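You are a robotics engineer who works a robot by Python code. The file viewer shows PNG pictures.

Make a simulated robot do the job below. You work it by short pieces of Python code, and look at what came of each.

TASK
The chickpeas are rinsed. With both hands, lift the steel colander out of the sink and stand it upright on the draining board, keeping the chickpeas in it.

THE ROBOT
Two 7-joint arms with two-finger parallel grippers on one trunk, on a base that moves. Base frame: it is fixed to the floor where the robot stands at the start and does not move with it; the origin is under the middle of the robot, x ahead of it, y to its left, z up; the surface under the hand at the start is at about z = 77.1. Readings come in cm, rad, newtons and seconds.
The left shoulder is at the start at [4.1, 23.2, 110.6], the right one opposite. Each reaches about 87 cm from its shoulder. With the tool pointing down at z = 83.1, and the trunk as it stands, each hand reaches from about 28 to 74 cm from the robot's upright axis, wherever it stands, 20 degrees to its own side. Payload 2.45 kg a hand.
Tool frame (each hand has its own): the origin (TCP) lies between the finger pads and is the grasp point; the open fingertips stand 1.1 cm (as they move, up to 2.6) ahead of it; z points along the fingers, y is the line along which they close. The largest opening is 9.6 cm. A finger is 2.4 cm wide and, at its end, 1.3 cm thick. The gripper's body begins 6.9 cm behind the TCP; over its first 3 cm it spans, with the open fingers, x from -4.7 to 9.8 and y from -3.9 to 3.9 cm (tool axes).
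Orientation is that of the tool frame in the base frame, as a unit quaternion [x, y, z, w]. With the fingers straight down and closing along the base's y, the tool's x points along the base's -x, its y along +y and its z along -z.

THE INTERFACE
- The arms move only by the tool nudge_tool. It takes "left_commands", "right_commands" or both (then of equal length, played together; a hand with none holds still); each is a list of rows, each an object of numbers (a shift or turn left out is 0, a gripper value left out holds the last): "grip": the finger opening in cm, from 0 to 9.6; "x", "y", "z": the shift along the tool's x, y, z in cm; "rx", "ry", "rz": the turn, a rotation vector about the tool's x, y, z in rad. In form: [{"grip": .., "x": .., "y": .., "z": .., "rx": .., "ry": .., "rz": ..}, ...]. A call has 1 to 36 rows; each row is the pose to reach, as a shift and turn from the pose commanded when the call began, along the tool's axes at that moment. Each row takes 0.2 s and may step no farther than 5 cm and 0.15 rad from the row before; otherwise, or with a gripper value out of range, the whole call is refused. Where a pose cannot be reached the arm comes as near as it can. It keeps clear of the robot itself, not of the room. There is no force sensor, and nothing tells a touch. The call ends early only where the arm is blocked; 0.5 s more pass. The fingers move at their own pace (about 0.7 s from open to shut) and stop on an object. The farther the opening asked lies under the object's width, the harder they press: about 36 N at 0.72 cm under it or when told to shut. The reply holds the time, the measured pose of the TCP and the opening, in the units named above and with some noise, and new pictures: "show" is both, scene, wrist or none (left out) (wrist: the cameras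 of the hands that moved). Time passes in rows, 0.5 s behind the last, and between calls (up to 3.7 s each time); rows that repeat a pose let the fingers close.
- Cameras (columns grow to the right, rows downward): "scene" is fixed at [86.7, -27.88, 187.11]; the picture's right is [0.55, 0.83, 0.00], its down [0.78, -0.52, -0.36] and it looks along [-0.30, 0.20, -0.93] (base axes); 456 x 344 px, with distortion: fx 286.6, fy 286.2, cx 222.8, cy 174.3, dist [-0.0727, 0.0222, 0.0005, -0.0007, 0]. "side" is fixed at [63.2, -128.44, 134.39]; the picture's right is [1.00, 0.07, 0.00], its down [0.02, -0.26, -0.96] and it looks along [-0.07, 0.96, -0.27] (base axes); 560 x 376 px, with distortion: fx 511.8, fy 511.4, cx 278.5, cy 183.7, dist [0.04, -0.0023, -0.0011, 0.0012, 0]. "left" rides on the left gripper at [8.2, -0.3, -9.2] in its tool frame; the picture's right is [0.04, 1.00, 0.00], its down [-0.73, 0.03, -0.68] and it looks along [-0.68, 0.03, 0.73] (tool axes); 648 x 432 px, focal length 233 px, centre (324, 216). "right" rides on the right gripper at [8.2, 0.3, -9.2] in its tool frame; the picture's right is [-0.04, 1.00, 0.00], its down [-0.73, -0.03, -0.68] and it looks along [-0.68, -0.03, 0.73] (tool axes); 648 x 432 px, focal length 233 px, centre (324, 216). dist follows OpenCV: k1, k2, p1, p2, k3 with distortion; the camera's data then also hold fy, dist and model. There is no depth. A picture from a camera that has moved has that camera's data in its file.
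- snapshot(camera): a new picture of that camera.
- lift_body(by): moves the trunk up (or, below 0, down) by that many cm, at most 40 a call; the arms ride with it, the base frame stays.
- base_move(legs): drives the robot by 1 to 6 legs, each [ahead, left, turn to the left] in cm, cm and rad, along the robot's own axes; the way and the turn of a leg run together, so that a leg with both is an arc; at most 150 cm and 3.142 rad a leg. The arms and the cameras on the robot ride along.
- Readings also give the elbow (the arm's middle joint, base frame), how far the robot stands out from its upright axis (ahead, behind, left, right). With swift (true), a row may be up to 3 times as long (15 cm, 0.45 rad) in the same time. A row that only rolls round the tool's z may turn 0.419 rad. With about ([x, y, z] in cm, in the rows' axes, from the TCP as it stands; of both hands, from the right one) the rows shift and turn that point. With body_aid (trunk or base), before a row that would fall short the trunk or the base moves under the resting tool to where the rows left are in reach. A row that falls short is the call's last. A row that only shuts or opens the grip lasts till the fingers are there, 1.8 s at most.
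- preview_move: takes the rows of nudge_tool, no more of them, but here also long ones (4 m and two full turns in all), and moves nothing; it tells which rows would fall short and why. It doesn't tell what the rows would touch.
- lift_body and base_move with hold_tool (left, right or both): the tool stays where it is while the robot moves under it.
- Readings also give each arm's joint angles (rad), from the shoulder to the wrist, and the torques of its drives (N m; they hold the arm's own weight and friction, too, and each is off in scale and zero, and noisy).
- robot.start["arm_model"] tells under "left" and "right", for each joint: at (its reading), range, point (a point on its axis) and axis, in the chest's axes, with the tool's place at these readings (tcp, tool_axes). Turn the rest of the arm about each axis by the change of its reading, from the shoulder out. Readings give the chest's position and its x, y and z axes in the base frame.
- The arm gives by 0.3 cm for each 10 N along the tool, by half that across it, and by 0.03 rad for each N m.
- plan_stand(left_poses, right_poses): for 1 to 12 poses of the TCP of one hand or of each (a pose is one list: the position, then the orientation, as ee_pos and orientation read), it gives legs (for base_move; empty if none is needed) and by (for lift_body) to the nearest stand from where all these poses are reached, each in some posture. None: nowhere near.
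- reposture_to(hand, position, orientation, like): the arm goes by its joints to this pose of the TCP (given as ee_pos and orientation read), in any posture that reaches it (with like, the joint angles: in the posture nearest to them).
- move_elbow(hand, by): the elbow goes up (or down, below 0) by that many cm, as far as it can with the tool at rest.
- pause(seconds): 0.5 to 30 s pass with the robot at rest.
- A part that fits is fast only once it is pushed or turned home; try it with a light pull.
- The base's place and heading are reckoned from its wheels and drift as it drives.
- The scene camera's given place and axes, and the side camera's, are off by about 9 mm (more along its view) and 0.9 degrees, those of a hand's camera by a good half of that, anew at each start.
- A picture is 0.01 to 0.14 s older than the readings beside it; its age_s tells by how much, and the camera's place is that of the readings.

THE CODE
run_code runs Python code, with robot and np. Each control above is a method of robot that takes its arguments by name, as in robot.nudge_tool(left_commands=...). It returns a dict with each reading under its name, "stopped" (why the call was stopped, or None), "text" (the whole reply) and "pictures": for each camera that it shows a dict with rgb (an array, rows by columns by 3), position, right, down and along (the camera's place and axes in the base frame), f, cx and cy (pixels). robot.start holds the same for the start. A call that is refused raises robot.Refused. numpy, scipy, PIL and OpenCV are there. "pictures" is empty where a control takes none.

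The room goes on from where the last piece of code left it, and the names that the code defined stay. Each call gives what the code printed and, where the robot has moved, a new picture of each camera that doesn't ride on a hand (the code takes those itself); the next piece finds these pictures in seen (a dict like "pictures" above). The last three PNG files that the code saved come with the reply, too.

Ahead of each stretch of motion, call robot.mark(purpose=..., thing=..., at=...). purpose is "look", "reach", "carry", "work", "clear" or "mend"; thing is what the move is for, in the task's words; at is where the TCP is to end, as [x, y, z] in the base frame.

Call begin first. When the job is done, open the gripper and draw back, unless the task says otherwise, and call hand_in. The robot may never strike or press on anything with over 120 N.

Request:
begin()

```text
The code runs in /workdir/runs/start0.
t: 0.0
left_ee_pos: [50.06, 13.55, 119.21]
left_orientation: [-0.001, 1.0, 0.0, -0.001]
left_opening: 9.62
left_joint angles: [2.142, 0.473, -1.401, 1.372, -1.204, 2.011, -2.122]
left_joint torques: [18.35, 1.47, 7.17, -2.39, -0.27, -0.13, 0.08]
left_elbow: [32.32, 36.25, 125.56]
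right_ee_pos: [52.24, -33.68, 117.59]
right_orientation: [0.0, 1.0, 0.001, -0.001]
right_opening: 9.59
right_joint angles: [2.227, 0.81, -1.611, 1.309, -1.278, 2.012, -2.583]
right_joint torques: [16.8, -5.45, 5.91, -3.1, -0.05, 0.26, -0.1]
right_elbow: [25.95, -46.02, 124.38]
trunk travel left (down, up): [-27.5, 29.2]
robot x, y, heading: [-0.06, -0.13, -0.003]
stands out: [57.5, 28.0, 43.5, 52.8]
chest position: [2.65, -0.2, 110.59]
chest axes: [[0.9947, 0.0001, -0.1032], [0.0, 1.0, 0.0011], [0.1032, -0.0011, 0.9947]]
at 0 s; pictures: scene, side
```

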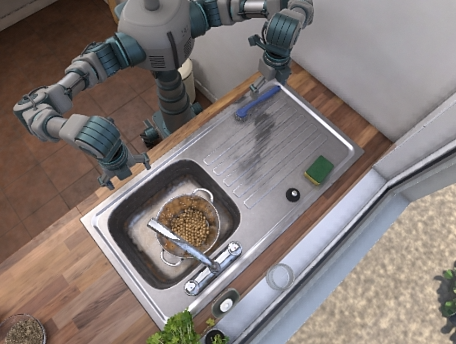

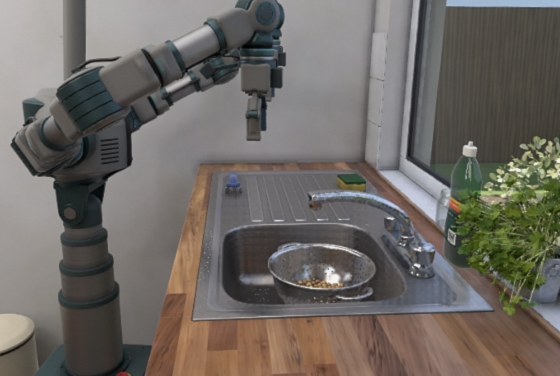

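```python
from PIL import Image
import cv2, json
print(robot.start.keys())
print(robot.start['arm_model'])
P={}
for c in ['scene','side','left','right']:
    r=robot.snapshot(camera=c)
    P[c]=r['pictures'][c]
    print(c,{k:v for k,v in P[c].items() if k!='rgb'})
def crop(p,box,s,name):
    im=Image.fromarray(p['rgb']).crop(box)
    im=im.resize((im.width*s,im.height*s),Image.BICUBIC); im.save(name)
crop(P['scene'],(80,60,380,344),4,'a.png')
crop(P['left'],(0,0,648,432),2,'b.png')
crop(P['right'],(0,0,648,432),2,'c.png')
```

```text
dict_keys(['stopped', 'text', 't', 'left_ee_pos', 'left_orientation', 'left_opening', 'left_joint angles', 'left_joint torques', 'left_elbow', 'right_ee_pos', 'right_orientation', 'right_opening', 'right_joint angles', 'right_joint torques', 'right_elbow', 'trunk travel left (down, up)', 'robot x, y, heading', 'stands out', 'chest position', 'chest axes', 'pictures', 'arm_model'])
{'left': {'at': [2.14204, 0.47229, -1.40098, 1.37131, -1.2041, 2.01079, -2.12197], 'range': [[-1.15192, 2.96706], [-0.40143, 2.56563], [-2.56563, 2.56563], [0.03491, 2.51327], [-2.86234, 2.86234], [-2.00713, 2.00713], [-3.00197, 3.00197]], 'point': [[1.47, 16.26, 0.07], [1.47, 23.36, 0.06], [9.16, 28.05, 5.05], [27.97, 36.32, 17.87], [34.34, 30.4, 23.9], [43.53, 13.82, 34.14], [44.11, 13.81, 28.67]], 'axis': [[-0.0001, -1.0, 0.0011], [-0.5447, 0.001, 0.8386], [-0.7469, -0.4553, -0.4846], [0.6013, -0.1515, -0.7845], [-0.4262, 0.7697, -0.4753], [0.8465, 0.5246, 0.0905], [-0.1071, 0.0012, 0.9943]], 'slides': [False, False, False, False, False, False, False], 'tcp': [45.74, 13.8, 13.6], 'tool_axes': [[-0.9943, -0.0011, -0.1071], [-0.001, 1.0, -0.0013], [0.1071, -0.0012, -0.9943]]}, 'right': {'at': [2.22634, 0.80913, -1.61129, 1.30882, -1.27828, 2.01271, -2.58309], 'range':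 [[-1.15192, 2.96706], [-0.40143, 2.56563], [-2.56563, 2.56563], [0.03491, 2.51327], [-2.86234, 2.86234], [-2.00713, 2.00713], [-3.00197, 3.00197]], 'point': [[1.47, -16.02, 0.1], [1.47, -23.12, 0.11], [7.08, -30.56, 4.48], [21.98, -45.84, 15.91], [30.38, -43.66, 21.97], [45.82, -33.34, 32.89], [46.41, -33.34, 27.42]], 'axis': [[-0.0001, -1.0, 0.0011], [0.6134, -0.0009, -0.7898], [0.545, -0.7233, 0.4241], [-0.5897, 0.0289, 0.8071], [0.7169, 0.479, 0.5066], [-0.5262, 0.8484, -0.0576], [0.1068, -0.0013, -0.9943]], 'slides': [False, False, False, False, False, False, False], 'tcp': [48.03, -33.36, 12.34], 'tool_axes': [[-0.9943, 0.0006, -0.1068], [0.0008, 1.0, -0.0012], [0.1068, -0.0013, -0.9943]]}}
scene {'position': array([ 86.7 , -27.88, 187.11]), 'right': array([0.5529, 0.8333, 0.    ]), 'down': array([ 0.7769, -0.5155, -0.3615]), 'along': array([-0.3013,  0.1999, -0.9324]), 'f': 286.6, 'cx': 222.8, 'cy': 174.3, 'fy': 286.2, 'dist': array([-0.0727,  0.0222,  0.0005, -0.0007,  0.    ]), 'model': 'radial', 'age_s': 0.069}
side {'position': array([  63.2 , -128.44,  134.39]), 'right': array([0.9976, 0.0698, 0.    ]), 'down': array([ 0.0185, -0.2644, -0.9642]), 'along': array([-0.0673,  0.9619, -0.265 ]), 'f': 511.8, 'cx': 278.5, 'cy': 183.7, 'fy': 511.4, 'dist': array([ 0.04  , -0.0023, -0.0011,  0.0012,  0.    ]), 'model': 'radial', 'age_s': 0.111}
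left {'position': array([ 41.93,  13.26, 128.43]), 'right': array([-4.160e-02,  9.992e-01,  6.000e-04]), 'down': array([0.7337, 0.0302, 0.6788]), 'along': array([ 0.6782,  0.0287, -0.7344]), 'f': 233.1, 'cx': 324.0, 'cy': 216.0, 'age_s': 0.037}
right {'position': array([ 44.04, -33.16, 126.88]), 'right': array([0.0412, 0.9992, 0.0021]), 'down': array([ 0.7346, -0.0317,  0.6777]), 'along': array([ 0.6772, -0.0263, -0.7353]), 'f': 233.1, 'cx': 324.0, 'cy': 216.0, 'age_s': 0.02}
at 0 s; pictures: a.png, b.png, c.png
```

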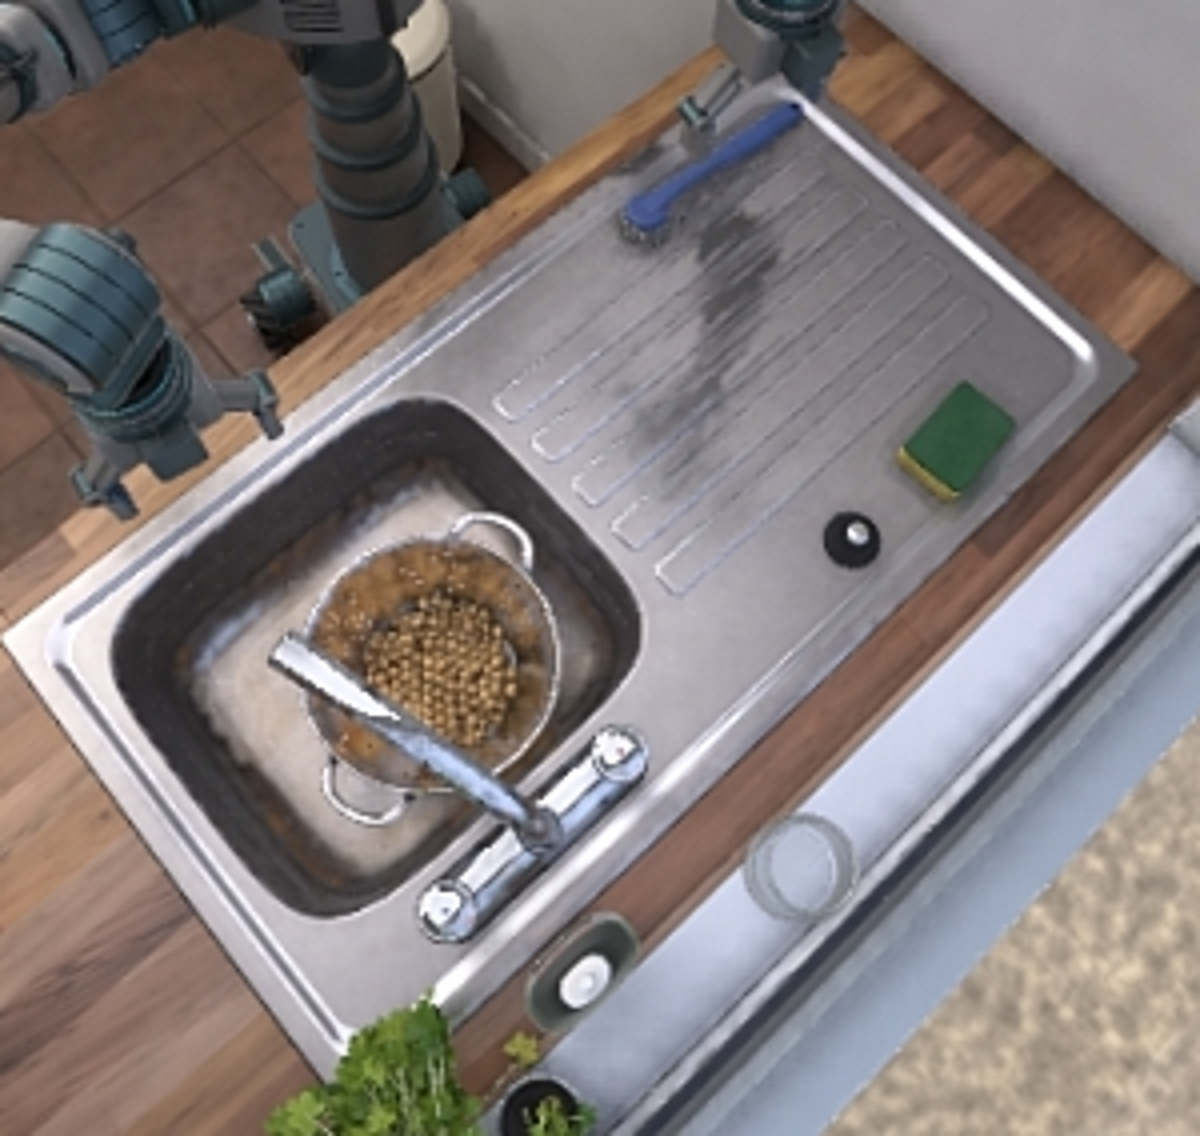

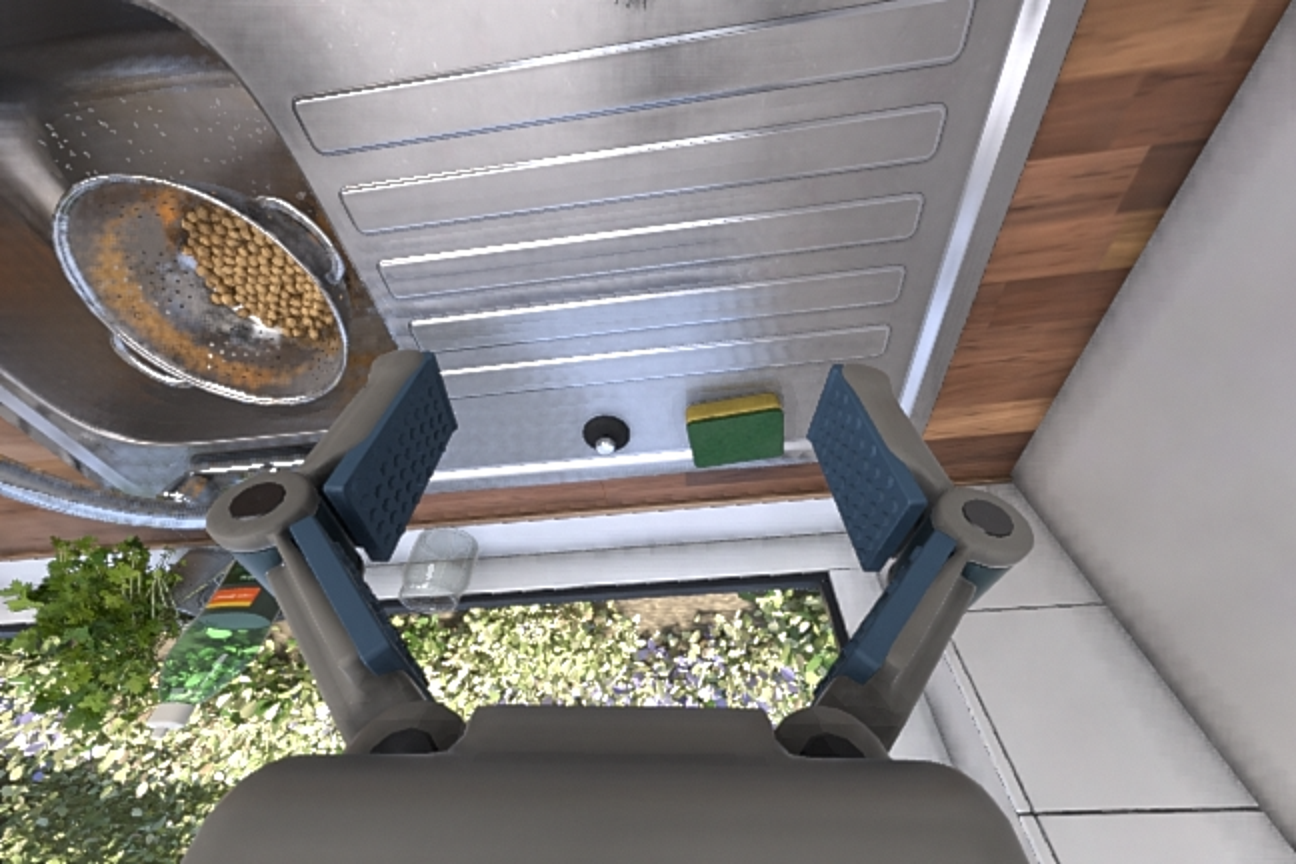

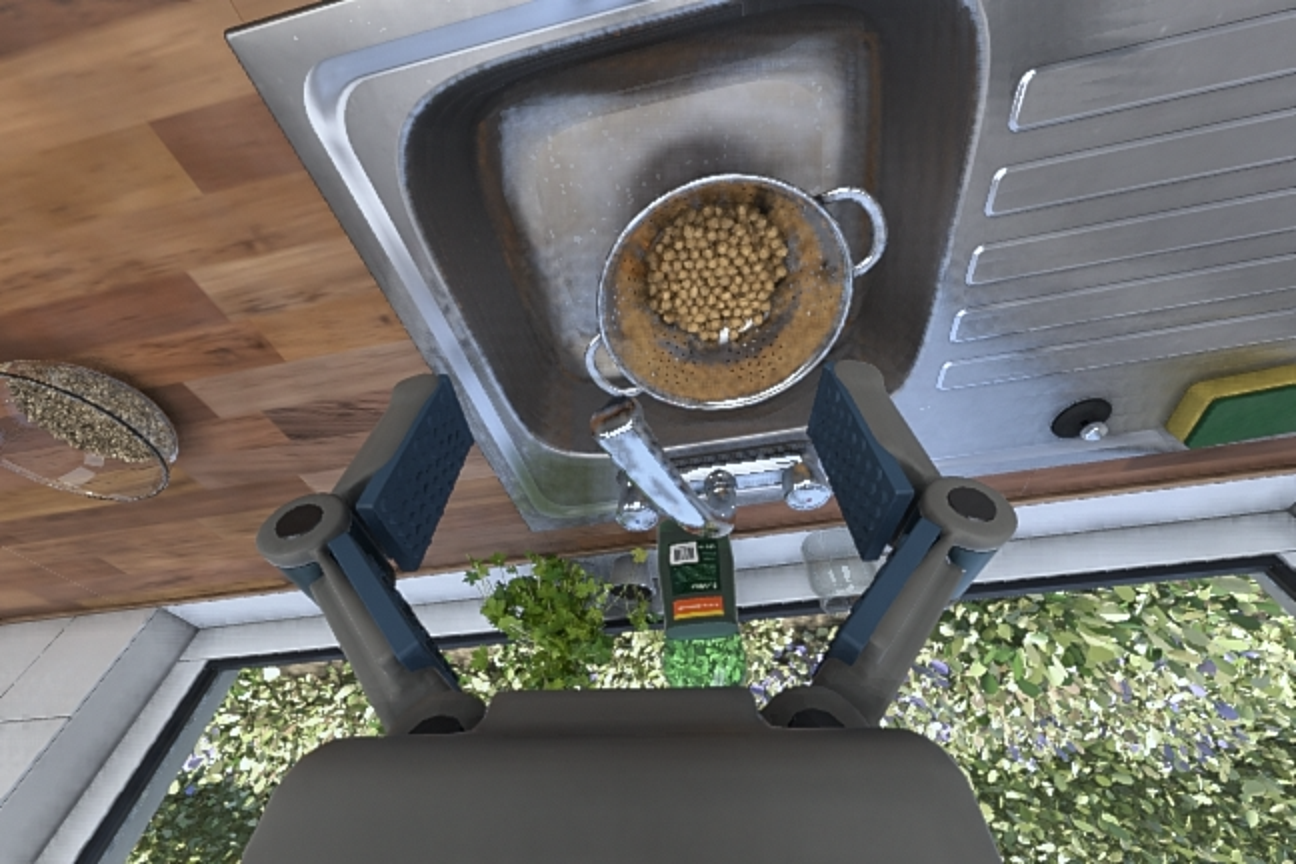

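```python
from PIL import ImageDraw
def cropg(p,box,s,name,step=10,marks=None):
    im=Image.fromarray(p['rgb']).crop(box)
    im=im.resize((im.width*s,im.height*s),Image.BICUBIC)
    d=ImageDraw.Draw(im)
    for u in range((box[0]//step+1)*step,box[2],step):
        X=(u+0.5-box[0])*s
        d.line([(X,0),(X,8)],fill=(255,255,0)); d.text((X+2,8),str(u),fill=(255,255,0))
    for v in range((box[1]//step+1)*step,box[3],step):
        Y=(v+0.5-box[1])*s
        d.line([(0,Y),(8,Y)],fill=(255,255,0)); d.text((10,Y-4),str(v),fill=(255,255,0))
    if marks is not None:
        for (u,v) in marks:
            X=(u+0.5-box[0])*s;Y=(v+0.5-box[1])*s
            d.ellipse([X-1.5,Y-1.5,X+1.5,Y+1.5],fill=(255,0,0))
    im.save(name)
cropg(P['scene'],(130,170,260,305),8,'a.png')
cropg(P['side'],(210,170,450,320),5,'b.png')
cropg(P['right'],(270,70,460,280),5,'c.png')
```

```text
at 0 s; pictures: a.png, b.png, c.png
```

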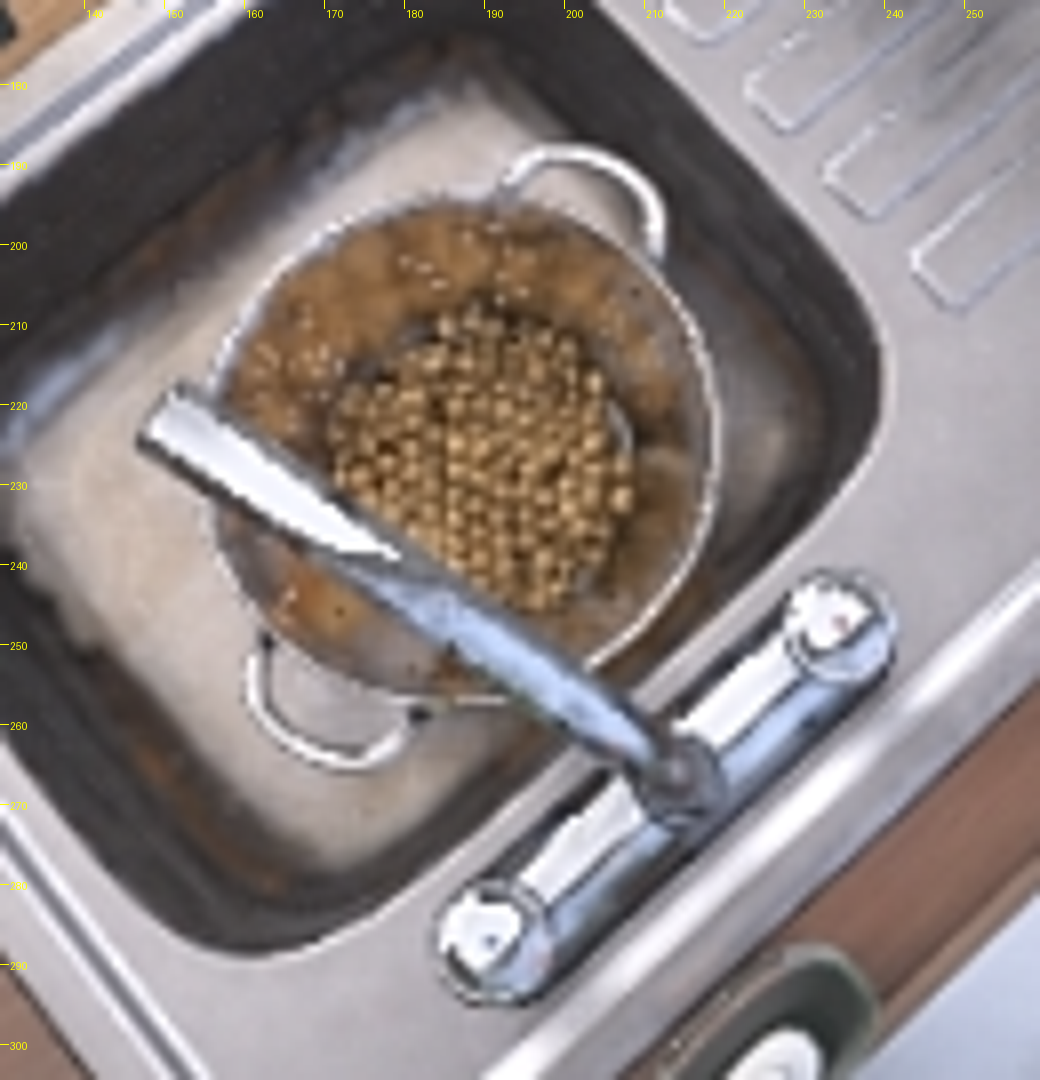

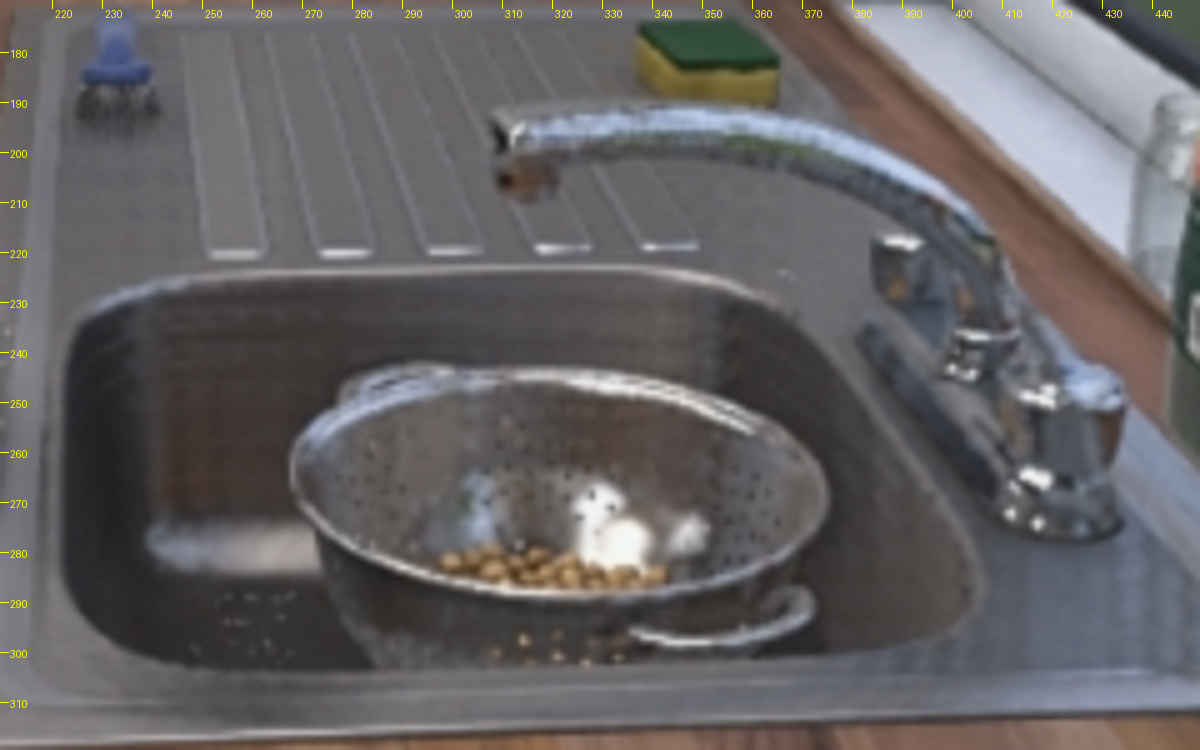

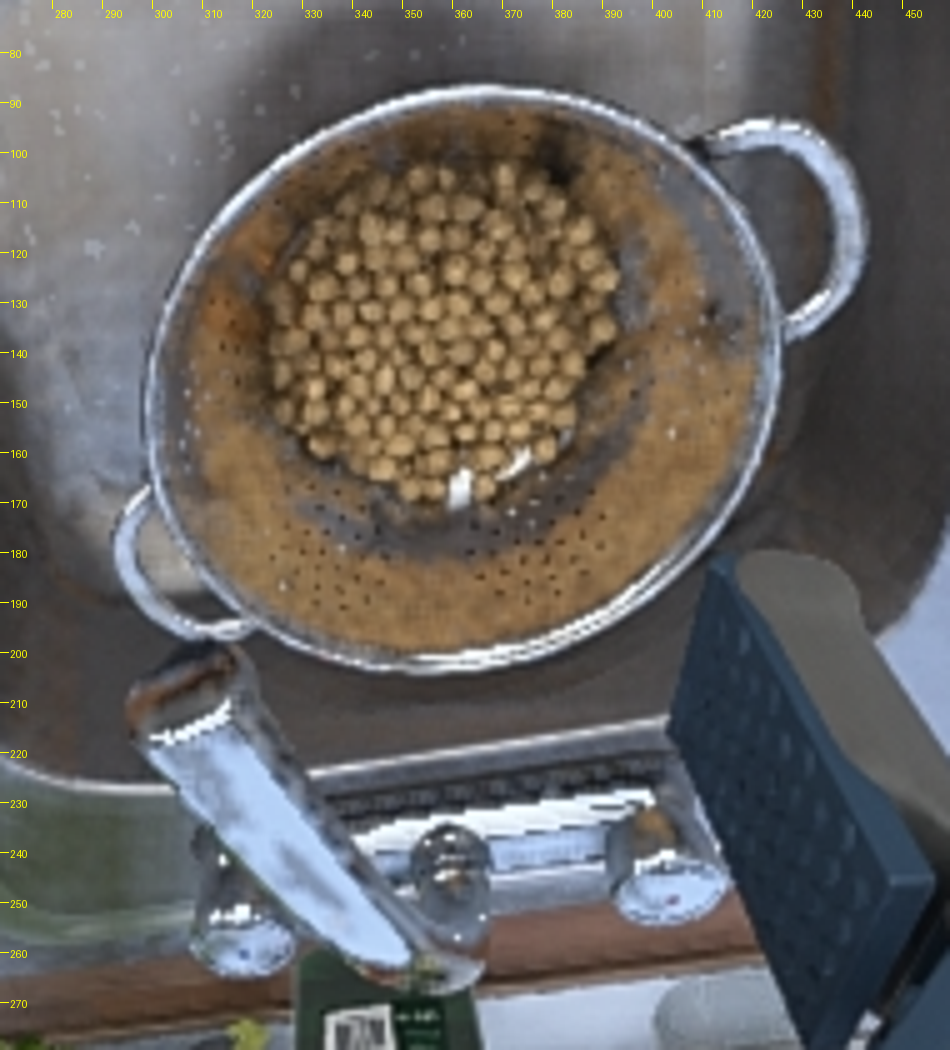

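```python
cropg(P['left'],(0,60,220,290),5,'a.png')
def ray(p,u,v):
    fy=p.get('fy',p['f'])
    if 'dist' in p:
        K=np.array([[p['f'],0,p['cx']],[0,fy,p['cy']],[0,0,1]])
        x,y=cv2.undistortPoints(np.array([[[u,v]]],float),K,np.array(p['dist']))[0,0]
    else:
        x=(u-p['cx'])/p['f'];y=(v-p['cy'])/fy
    d=x*p['right']+y*p['down']+p['along']
    return np.array(p['position'],float),d/np.linalg.norm(d)
def proj(p,X):
    X=np.atleast_2d(X)-p['position']
    x=X@p['right']/(X@p['along']);y=X@p['down']/(X@p['along'])
    if 'dist' in p:
        k1,k2,p1,p2,k3=p['dist'];r2=x*x+y*y;s=1+k1*r2+k2*r2*r2+k3*r2**3
        x,y=x*s+2*p1*x*y+p2*(r2+2*x*x),y*s+p1*(r2+2*y*y)+2*p2*x*y
    return np.stack([p['f']*x+p['cx'],p.get('fy',p['f'])*y+p['cy']],1)
def onz(p,u,v,z):
    o,d=ray(p,u,v);return o+d*(z-o[2])/d[2]
def tri(obs):
    A=np.zeros((3,3));b=np.zeros(3)
    for p,u,v in obs:
        o,d=ray(p,u,v);M=np.eye(3)-np.outer(d,d);A+=M;b+=M@o
    X=np.linalg.solve(A,b)
    return X,[np.round(proj(p,X)[0]-[u,v],1) for p,u,v in obs]
np.set_printoptions(precision=2,suppress=True)
S,D,L,R=P['scene'],P['side'],P['left'],P['right']
print('spout tip',tri([(S,149.5,220.5),(D,309,194),(R,307,215)]))
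print('Lhandle apex',tri([(S,205,189.5),(R,438,109),(L,159,112)]))
print('Rhandle apex',tri([(S,167,263),(R,298,190),(D,357,297),(L,70,182)]))
print('knob R',tri([(S,190.5,287),(R,318,260),(D,425,245)]))
print('knob L',tri([(S,234.5,247),(R,404,249)]))
print('plug',tri([(S,294,193),(R,547,215),(L,302.5,222.5)]))
for n,o in dict(c1=[(S,80.5,219),(R,112.5,17),(D,192,320)],c2=[(S,364,152),(D,364,162)]).items(): print(n,tri(o))
```

```text
spout tip (array([ 61.85, -35.81, 107.22]), [array([1.2, 2.2]), array([-3.3, -1.4]), array([-0.2, -0.4])])
Lhandle apex (array([ 56.87, -14.93,  87.47]), [array([2.2, 1.7]), array([ 3., -5.]), array([-5.4, -0.7])])
Rhandle apex (array([ 71.77, -39.4 ,  87.96]), [array([2.2, 1.8]), array([ 0.6, -2.5]), array([-0.7, -0.7]), array([-5.3, -0.5])])
knob R (array([ 83.28, -36.22,  97.64]), [array([2. , 3.4]), array([-1.3,  0.1]), array([-6.4, -1. ])])
knob L (array([ 79.75, -19.06,  98.2 ]), [array([-0.2,  0.2]), array([ 0.5, -0.1])])
plug (array([76.19,  9.43, 93.28]), [array([2.2, 0.2]), array([ 2.2, -1.6]), array([-3.6, -1. ])])
c1 (array([ 43.99, -56.87,  92.42]), [array([1.2, 2.5]), array([-2.1, -4.6]), array([-2.9, -2.6])])
c2 (array([78.97, 37.81, 96.73]), [array([1.1, 2.1]), array([-2.5, -0.6])])
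at 0 s; pictures: a.png
```

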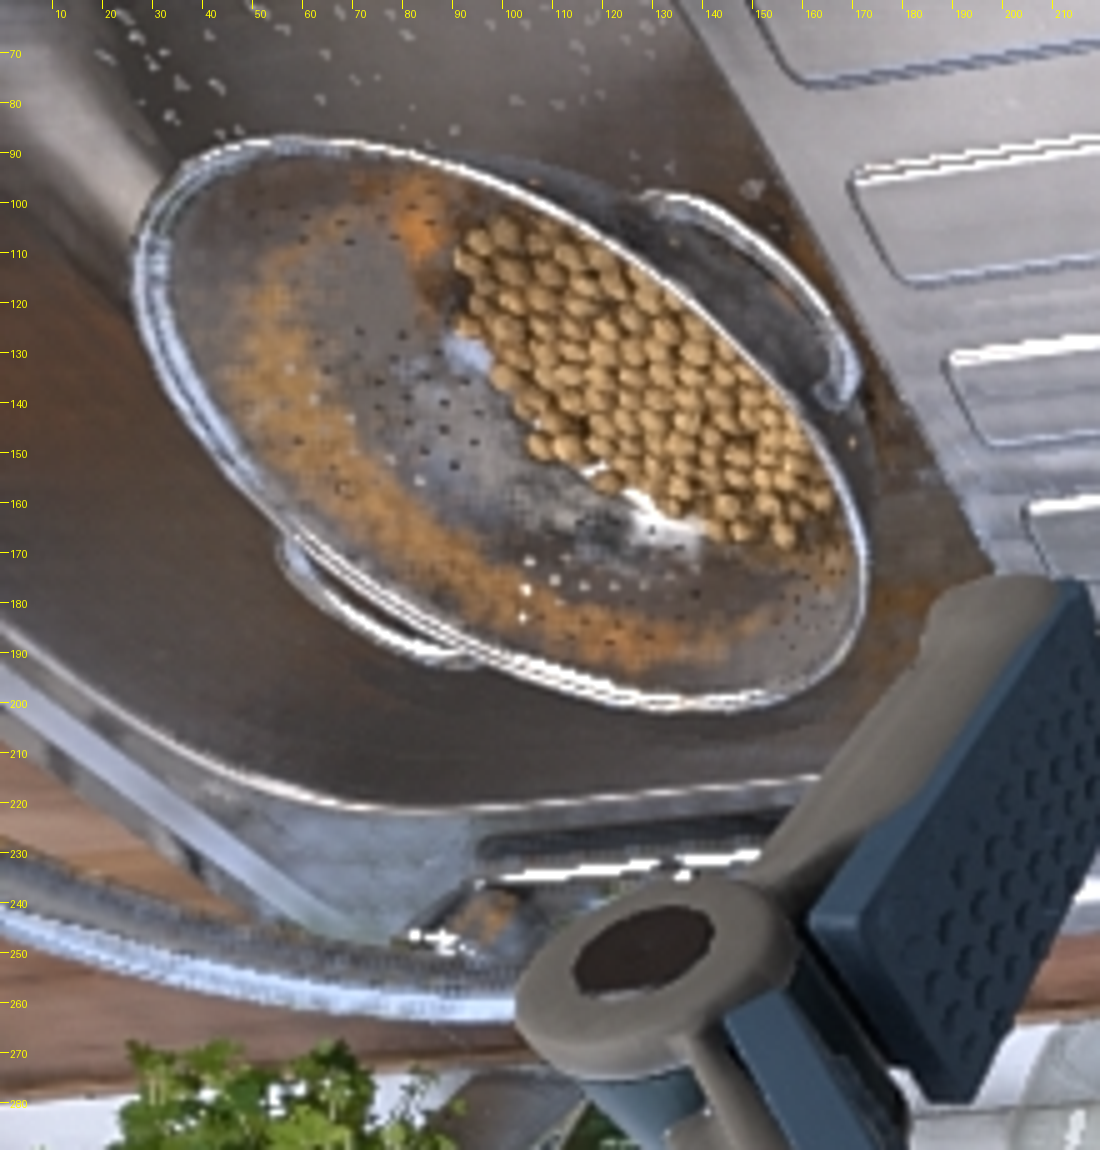

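```python
cropg(S,(190,70,380,230),6,'a.png')
cropg(L,(130,0,560,260),3,'b.png',step=20)
cropg(R,(440,0,648,250),5,'c.png')
```

```text
at 0 s; pictures: a.png, b.png, c.png
```

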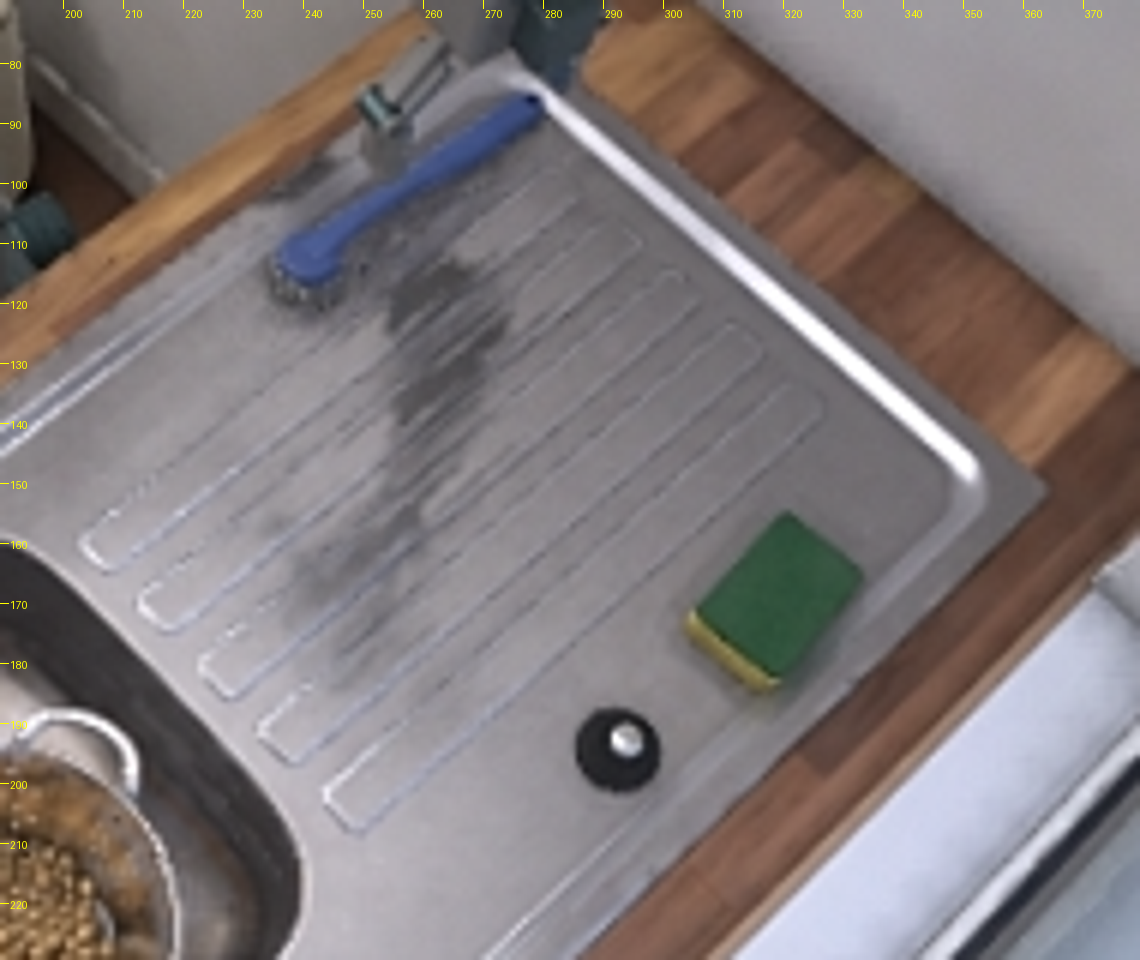

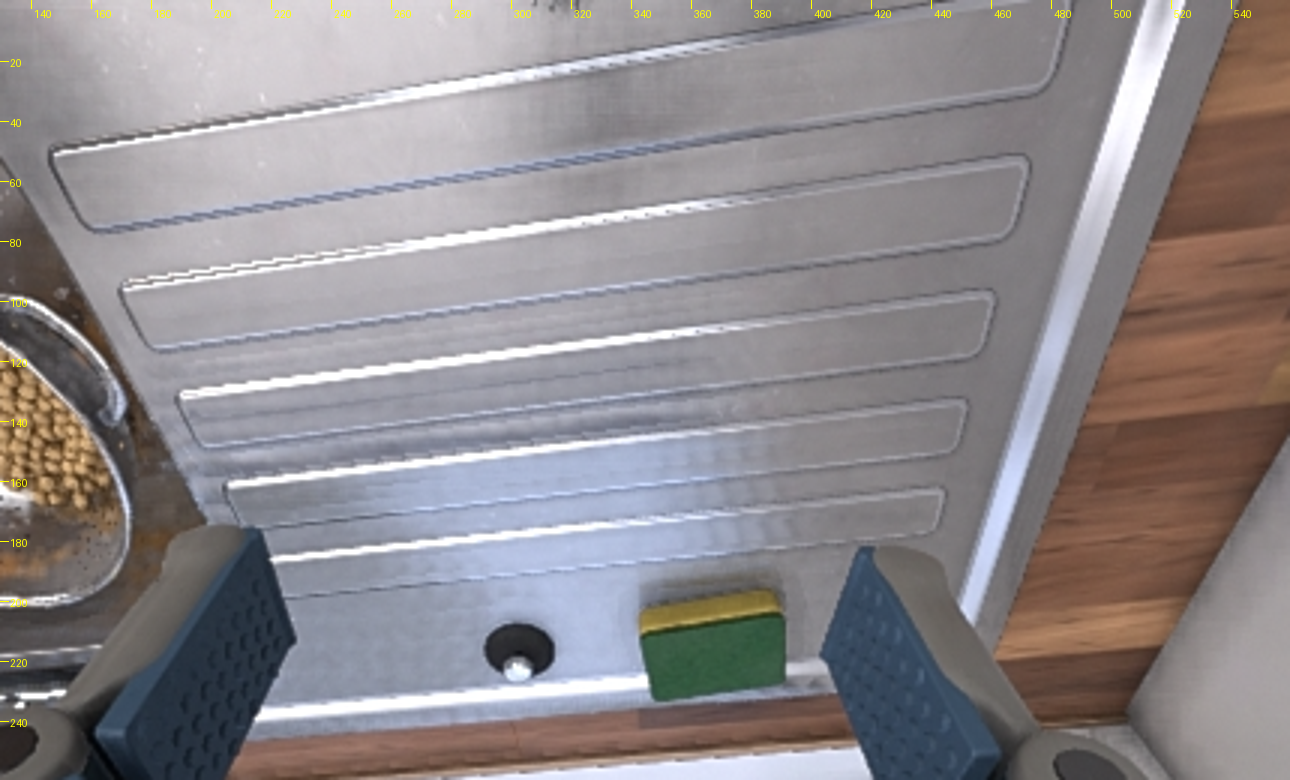

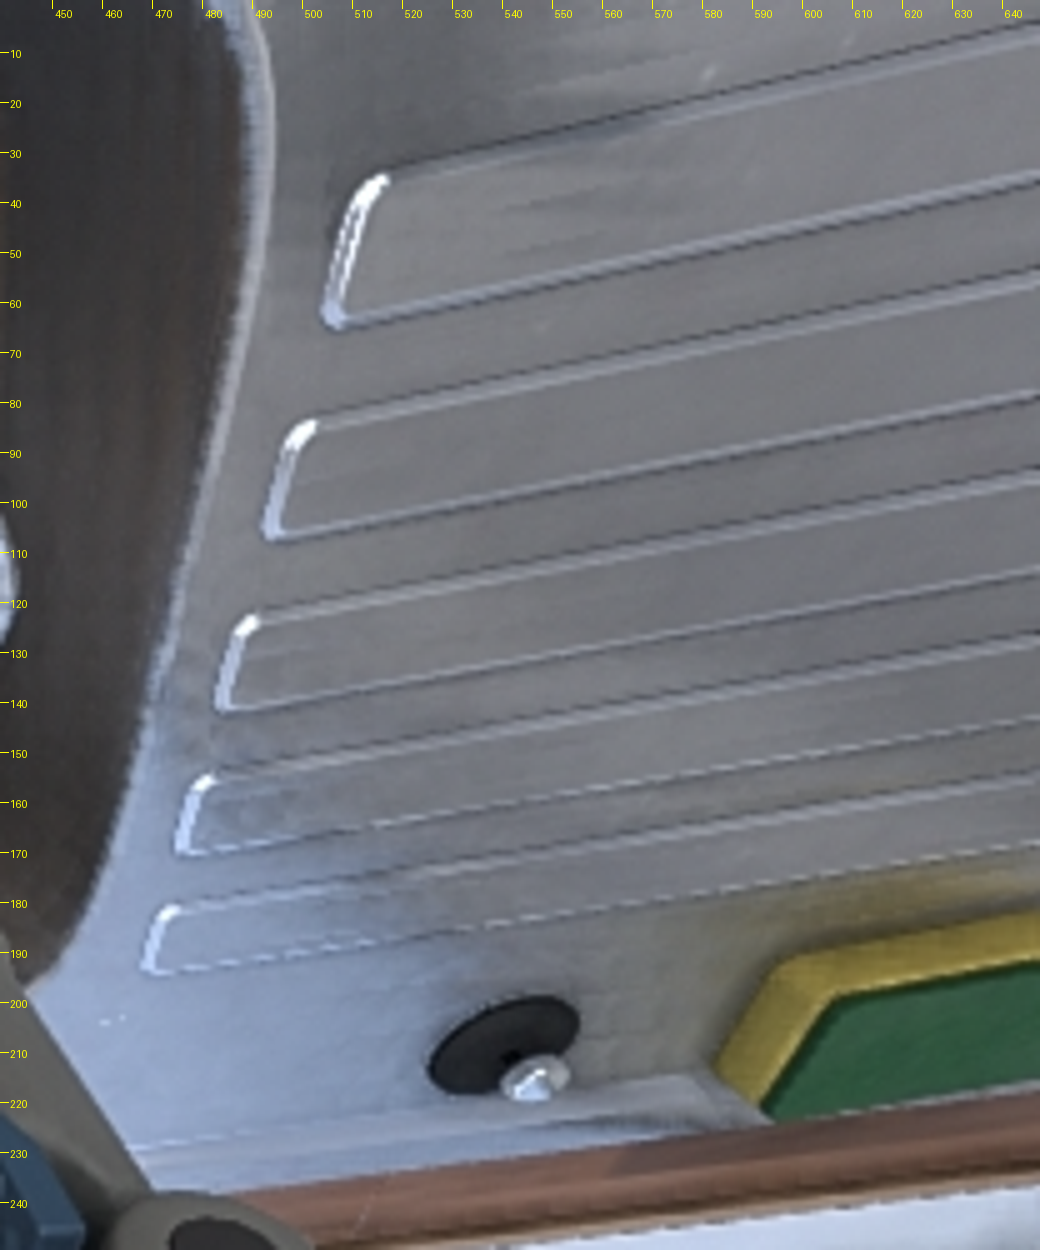

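```python
cropg(D,(180,60,520,335),4,'a.png',step=20)
cropg(R,(90,0,400,290),4,'b.png',step=20)
cropg(S,(70,130,260,344),5,'c.png')
```

```text
at 0 s; pictures: a.png, b.png, c.png
```

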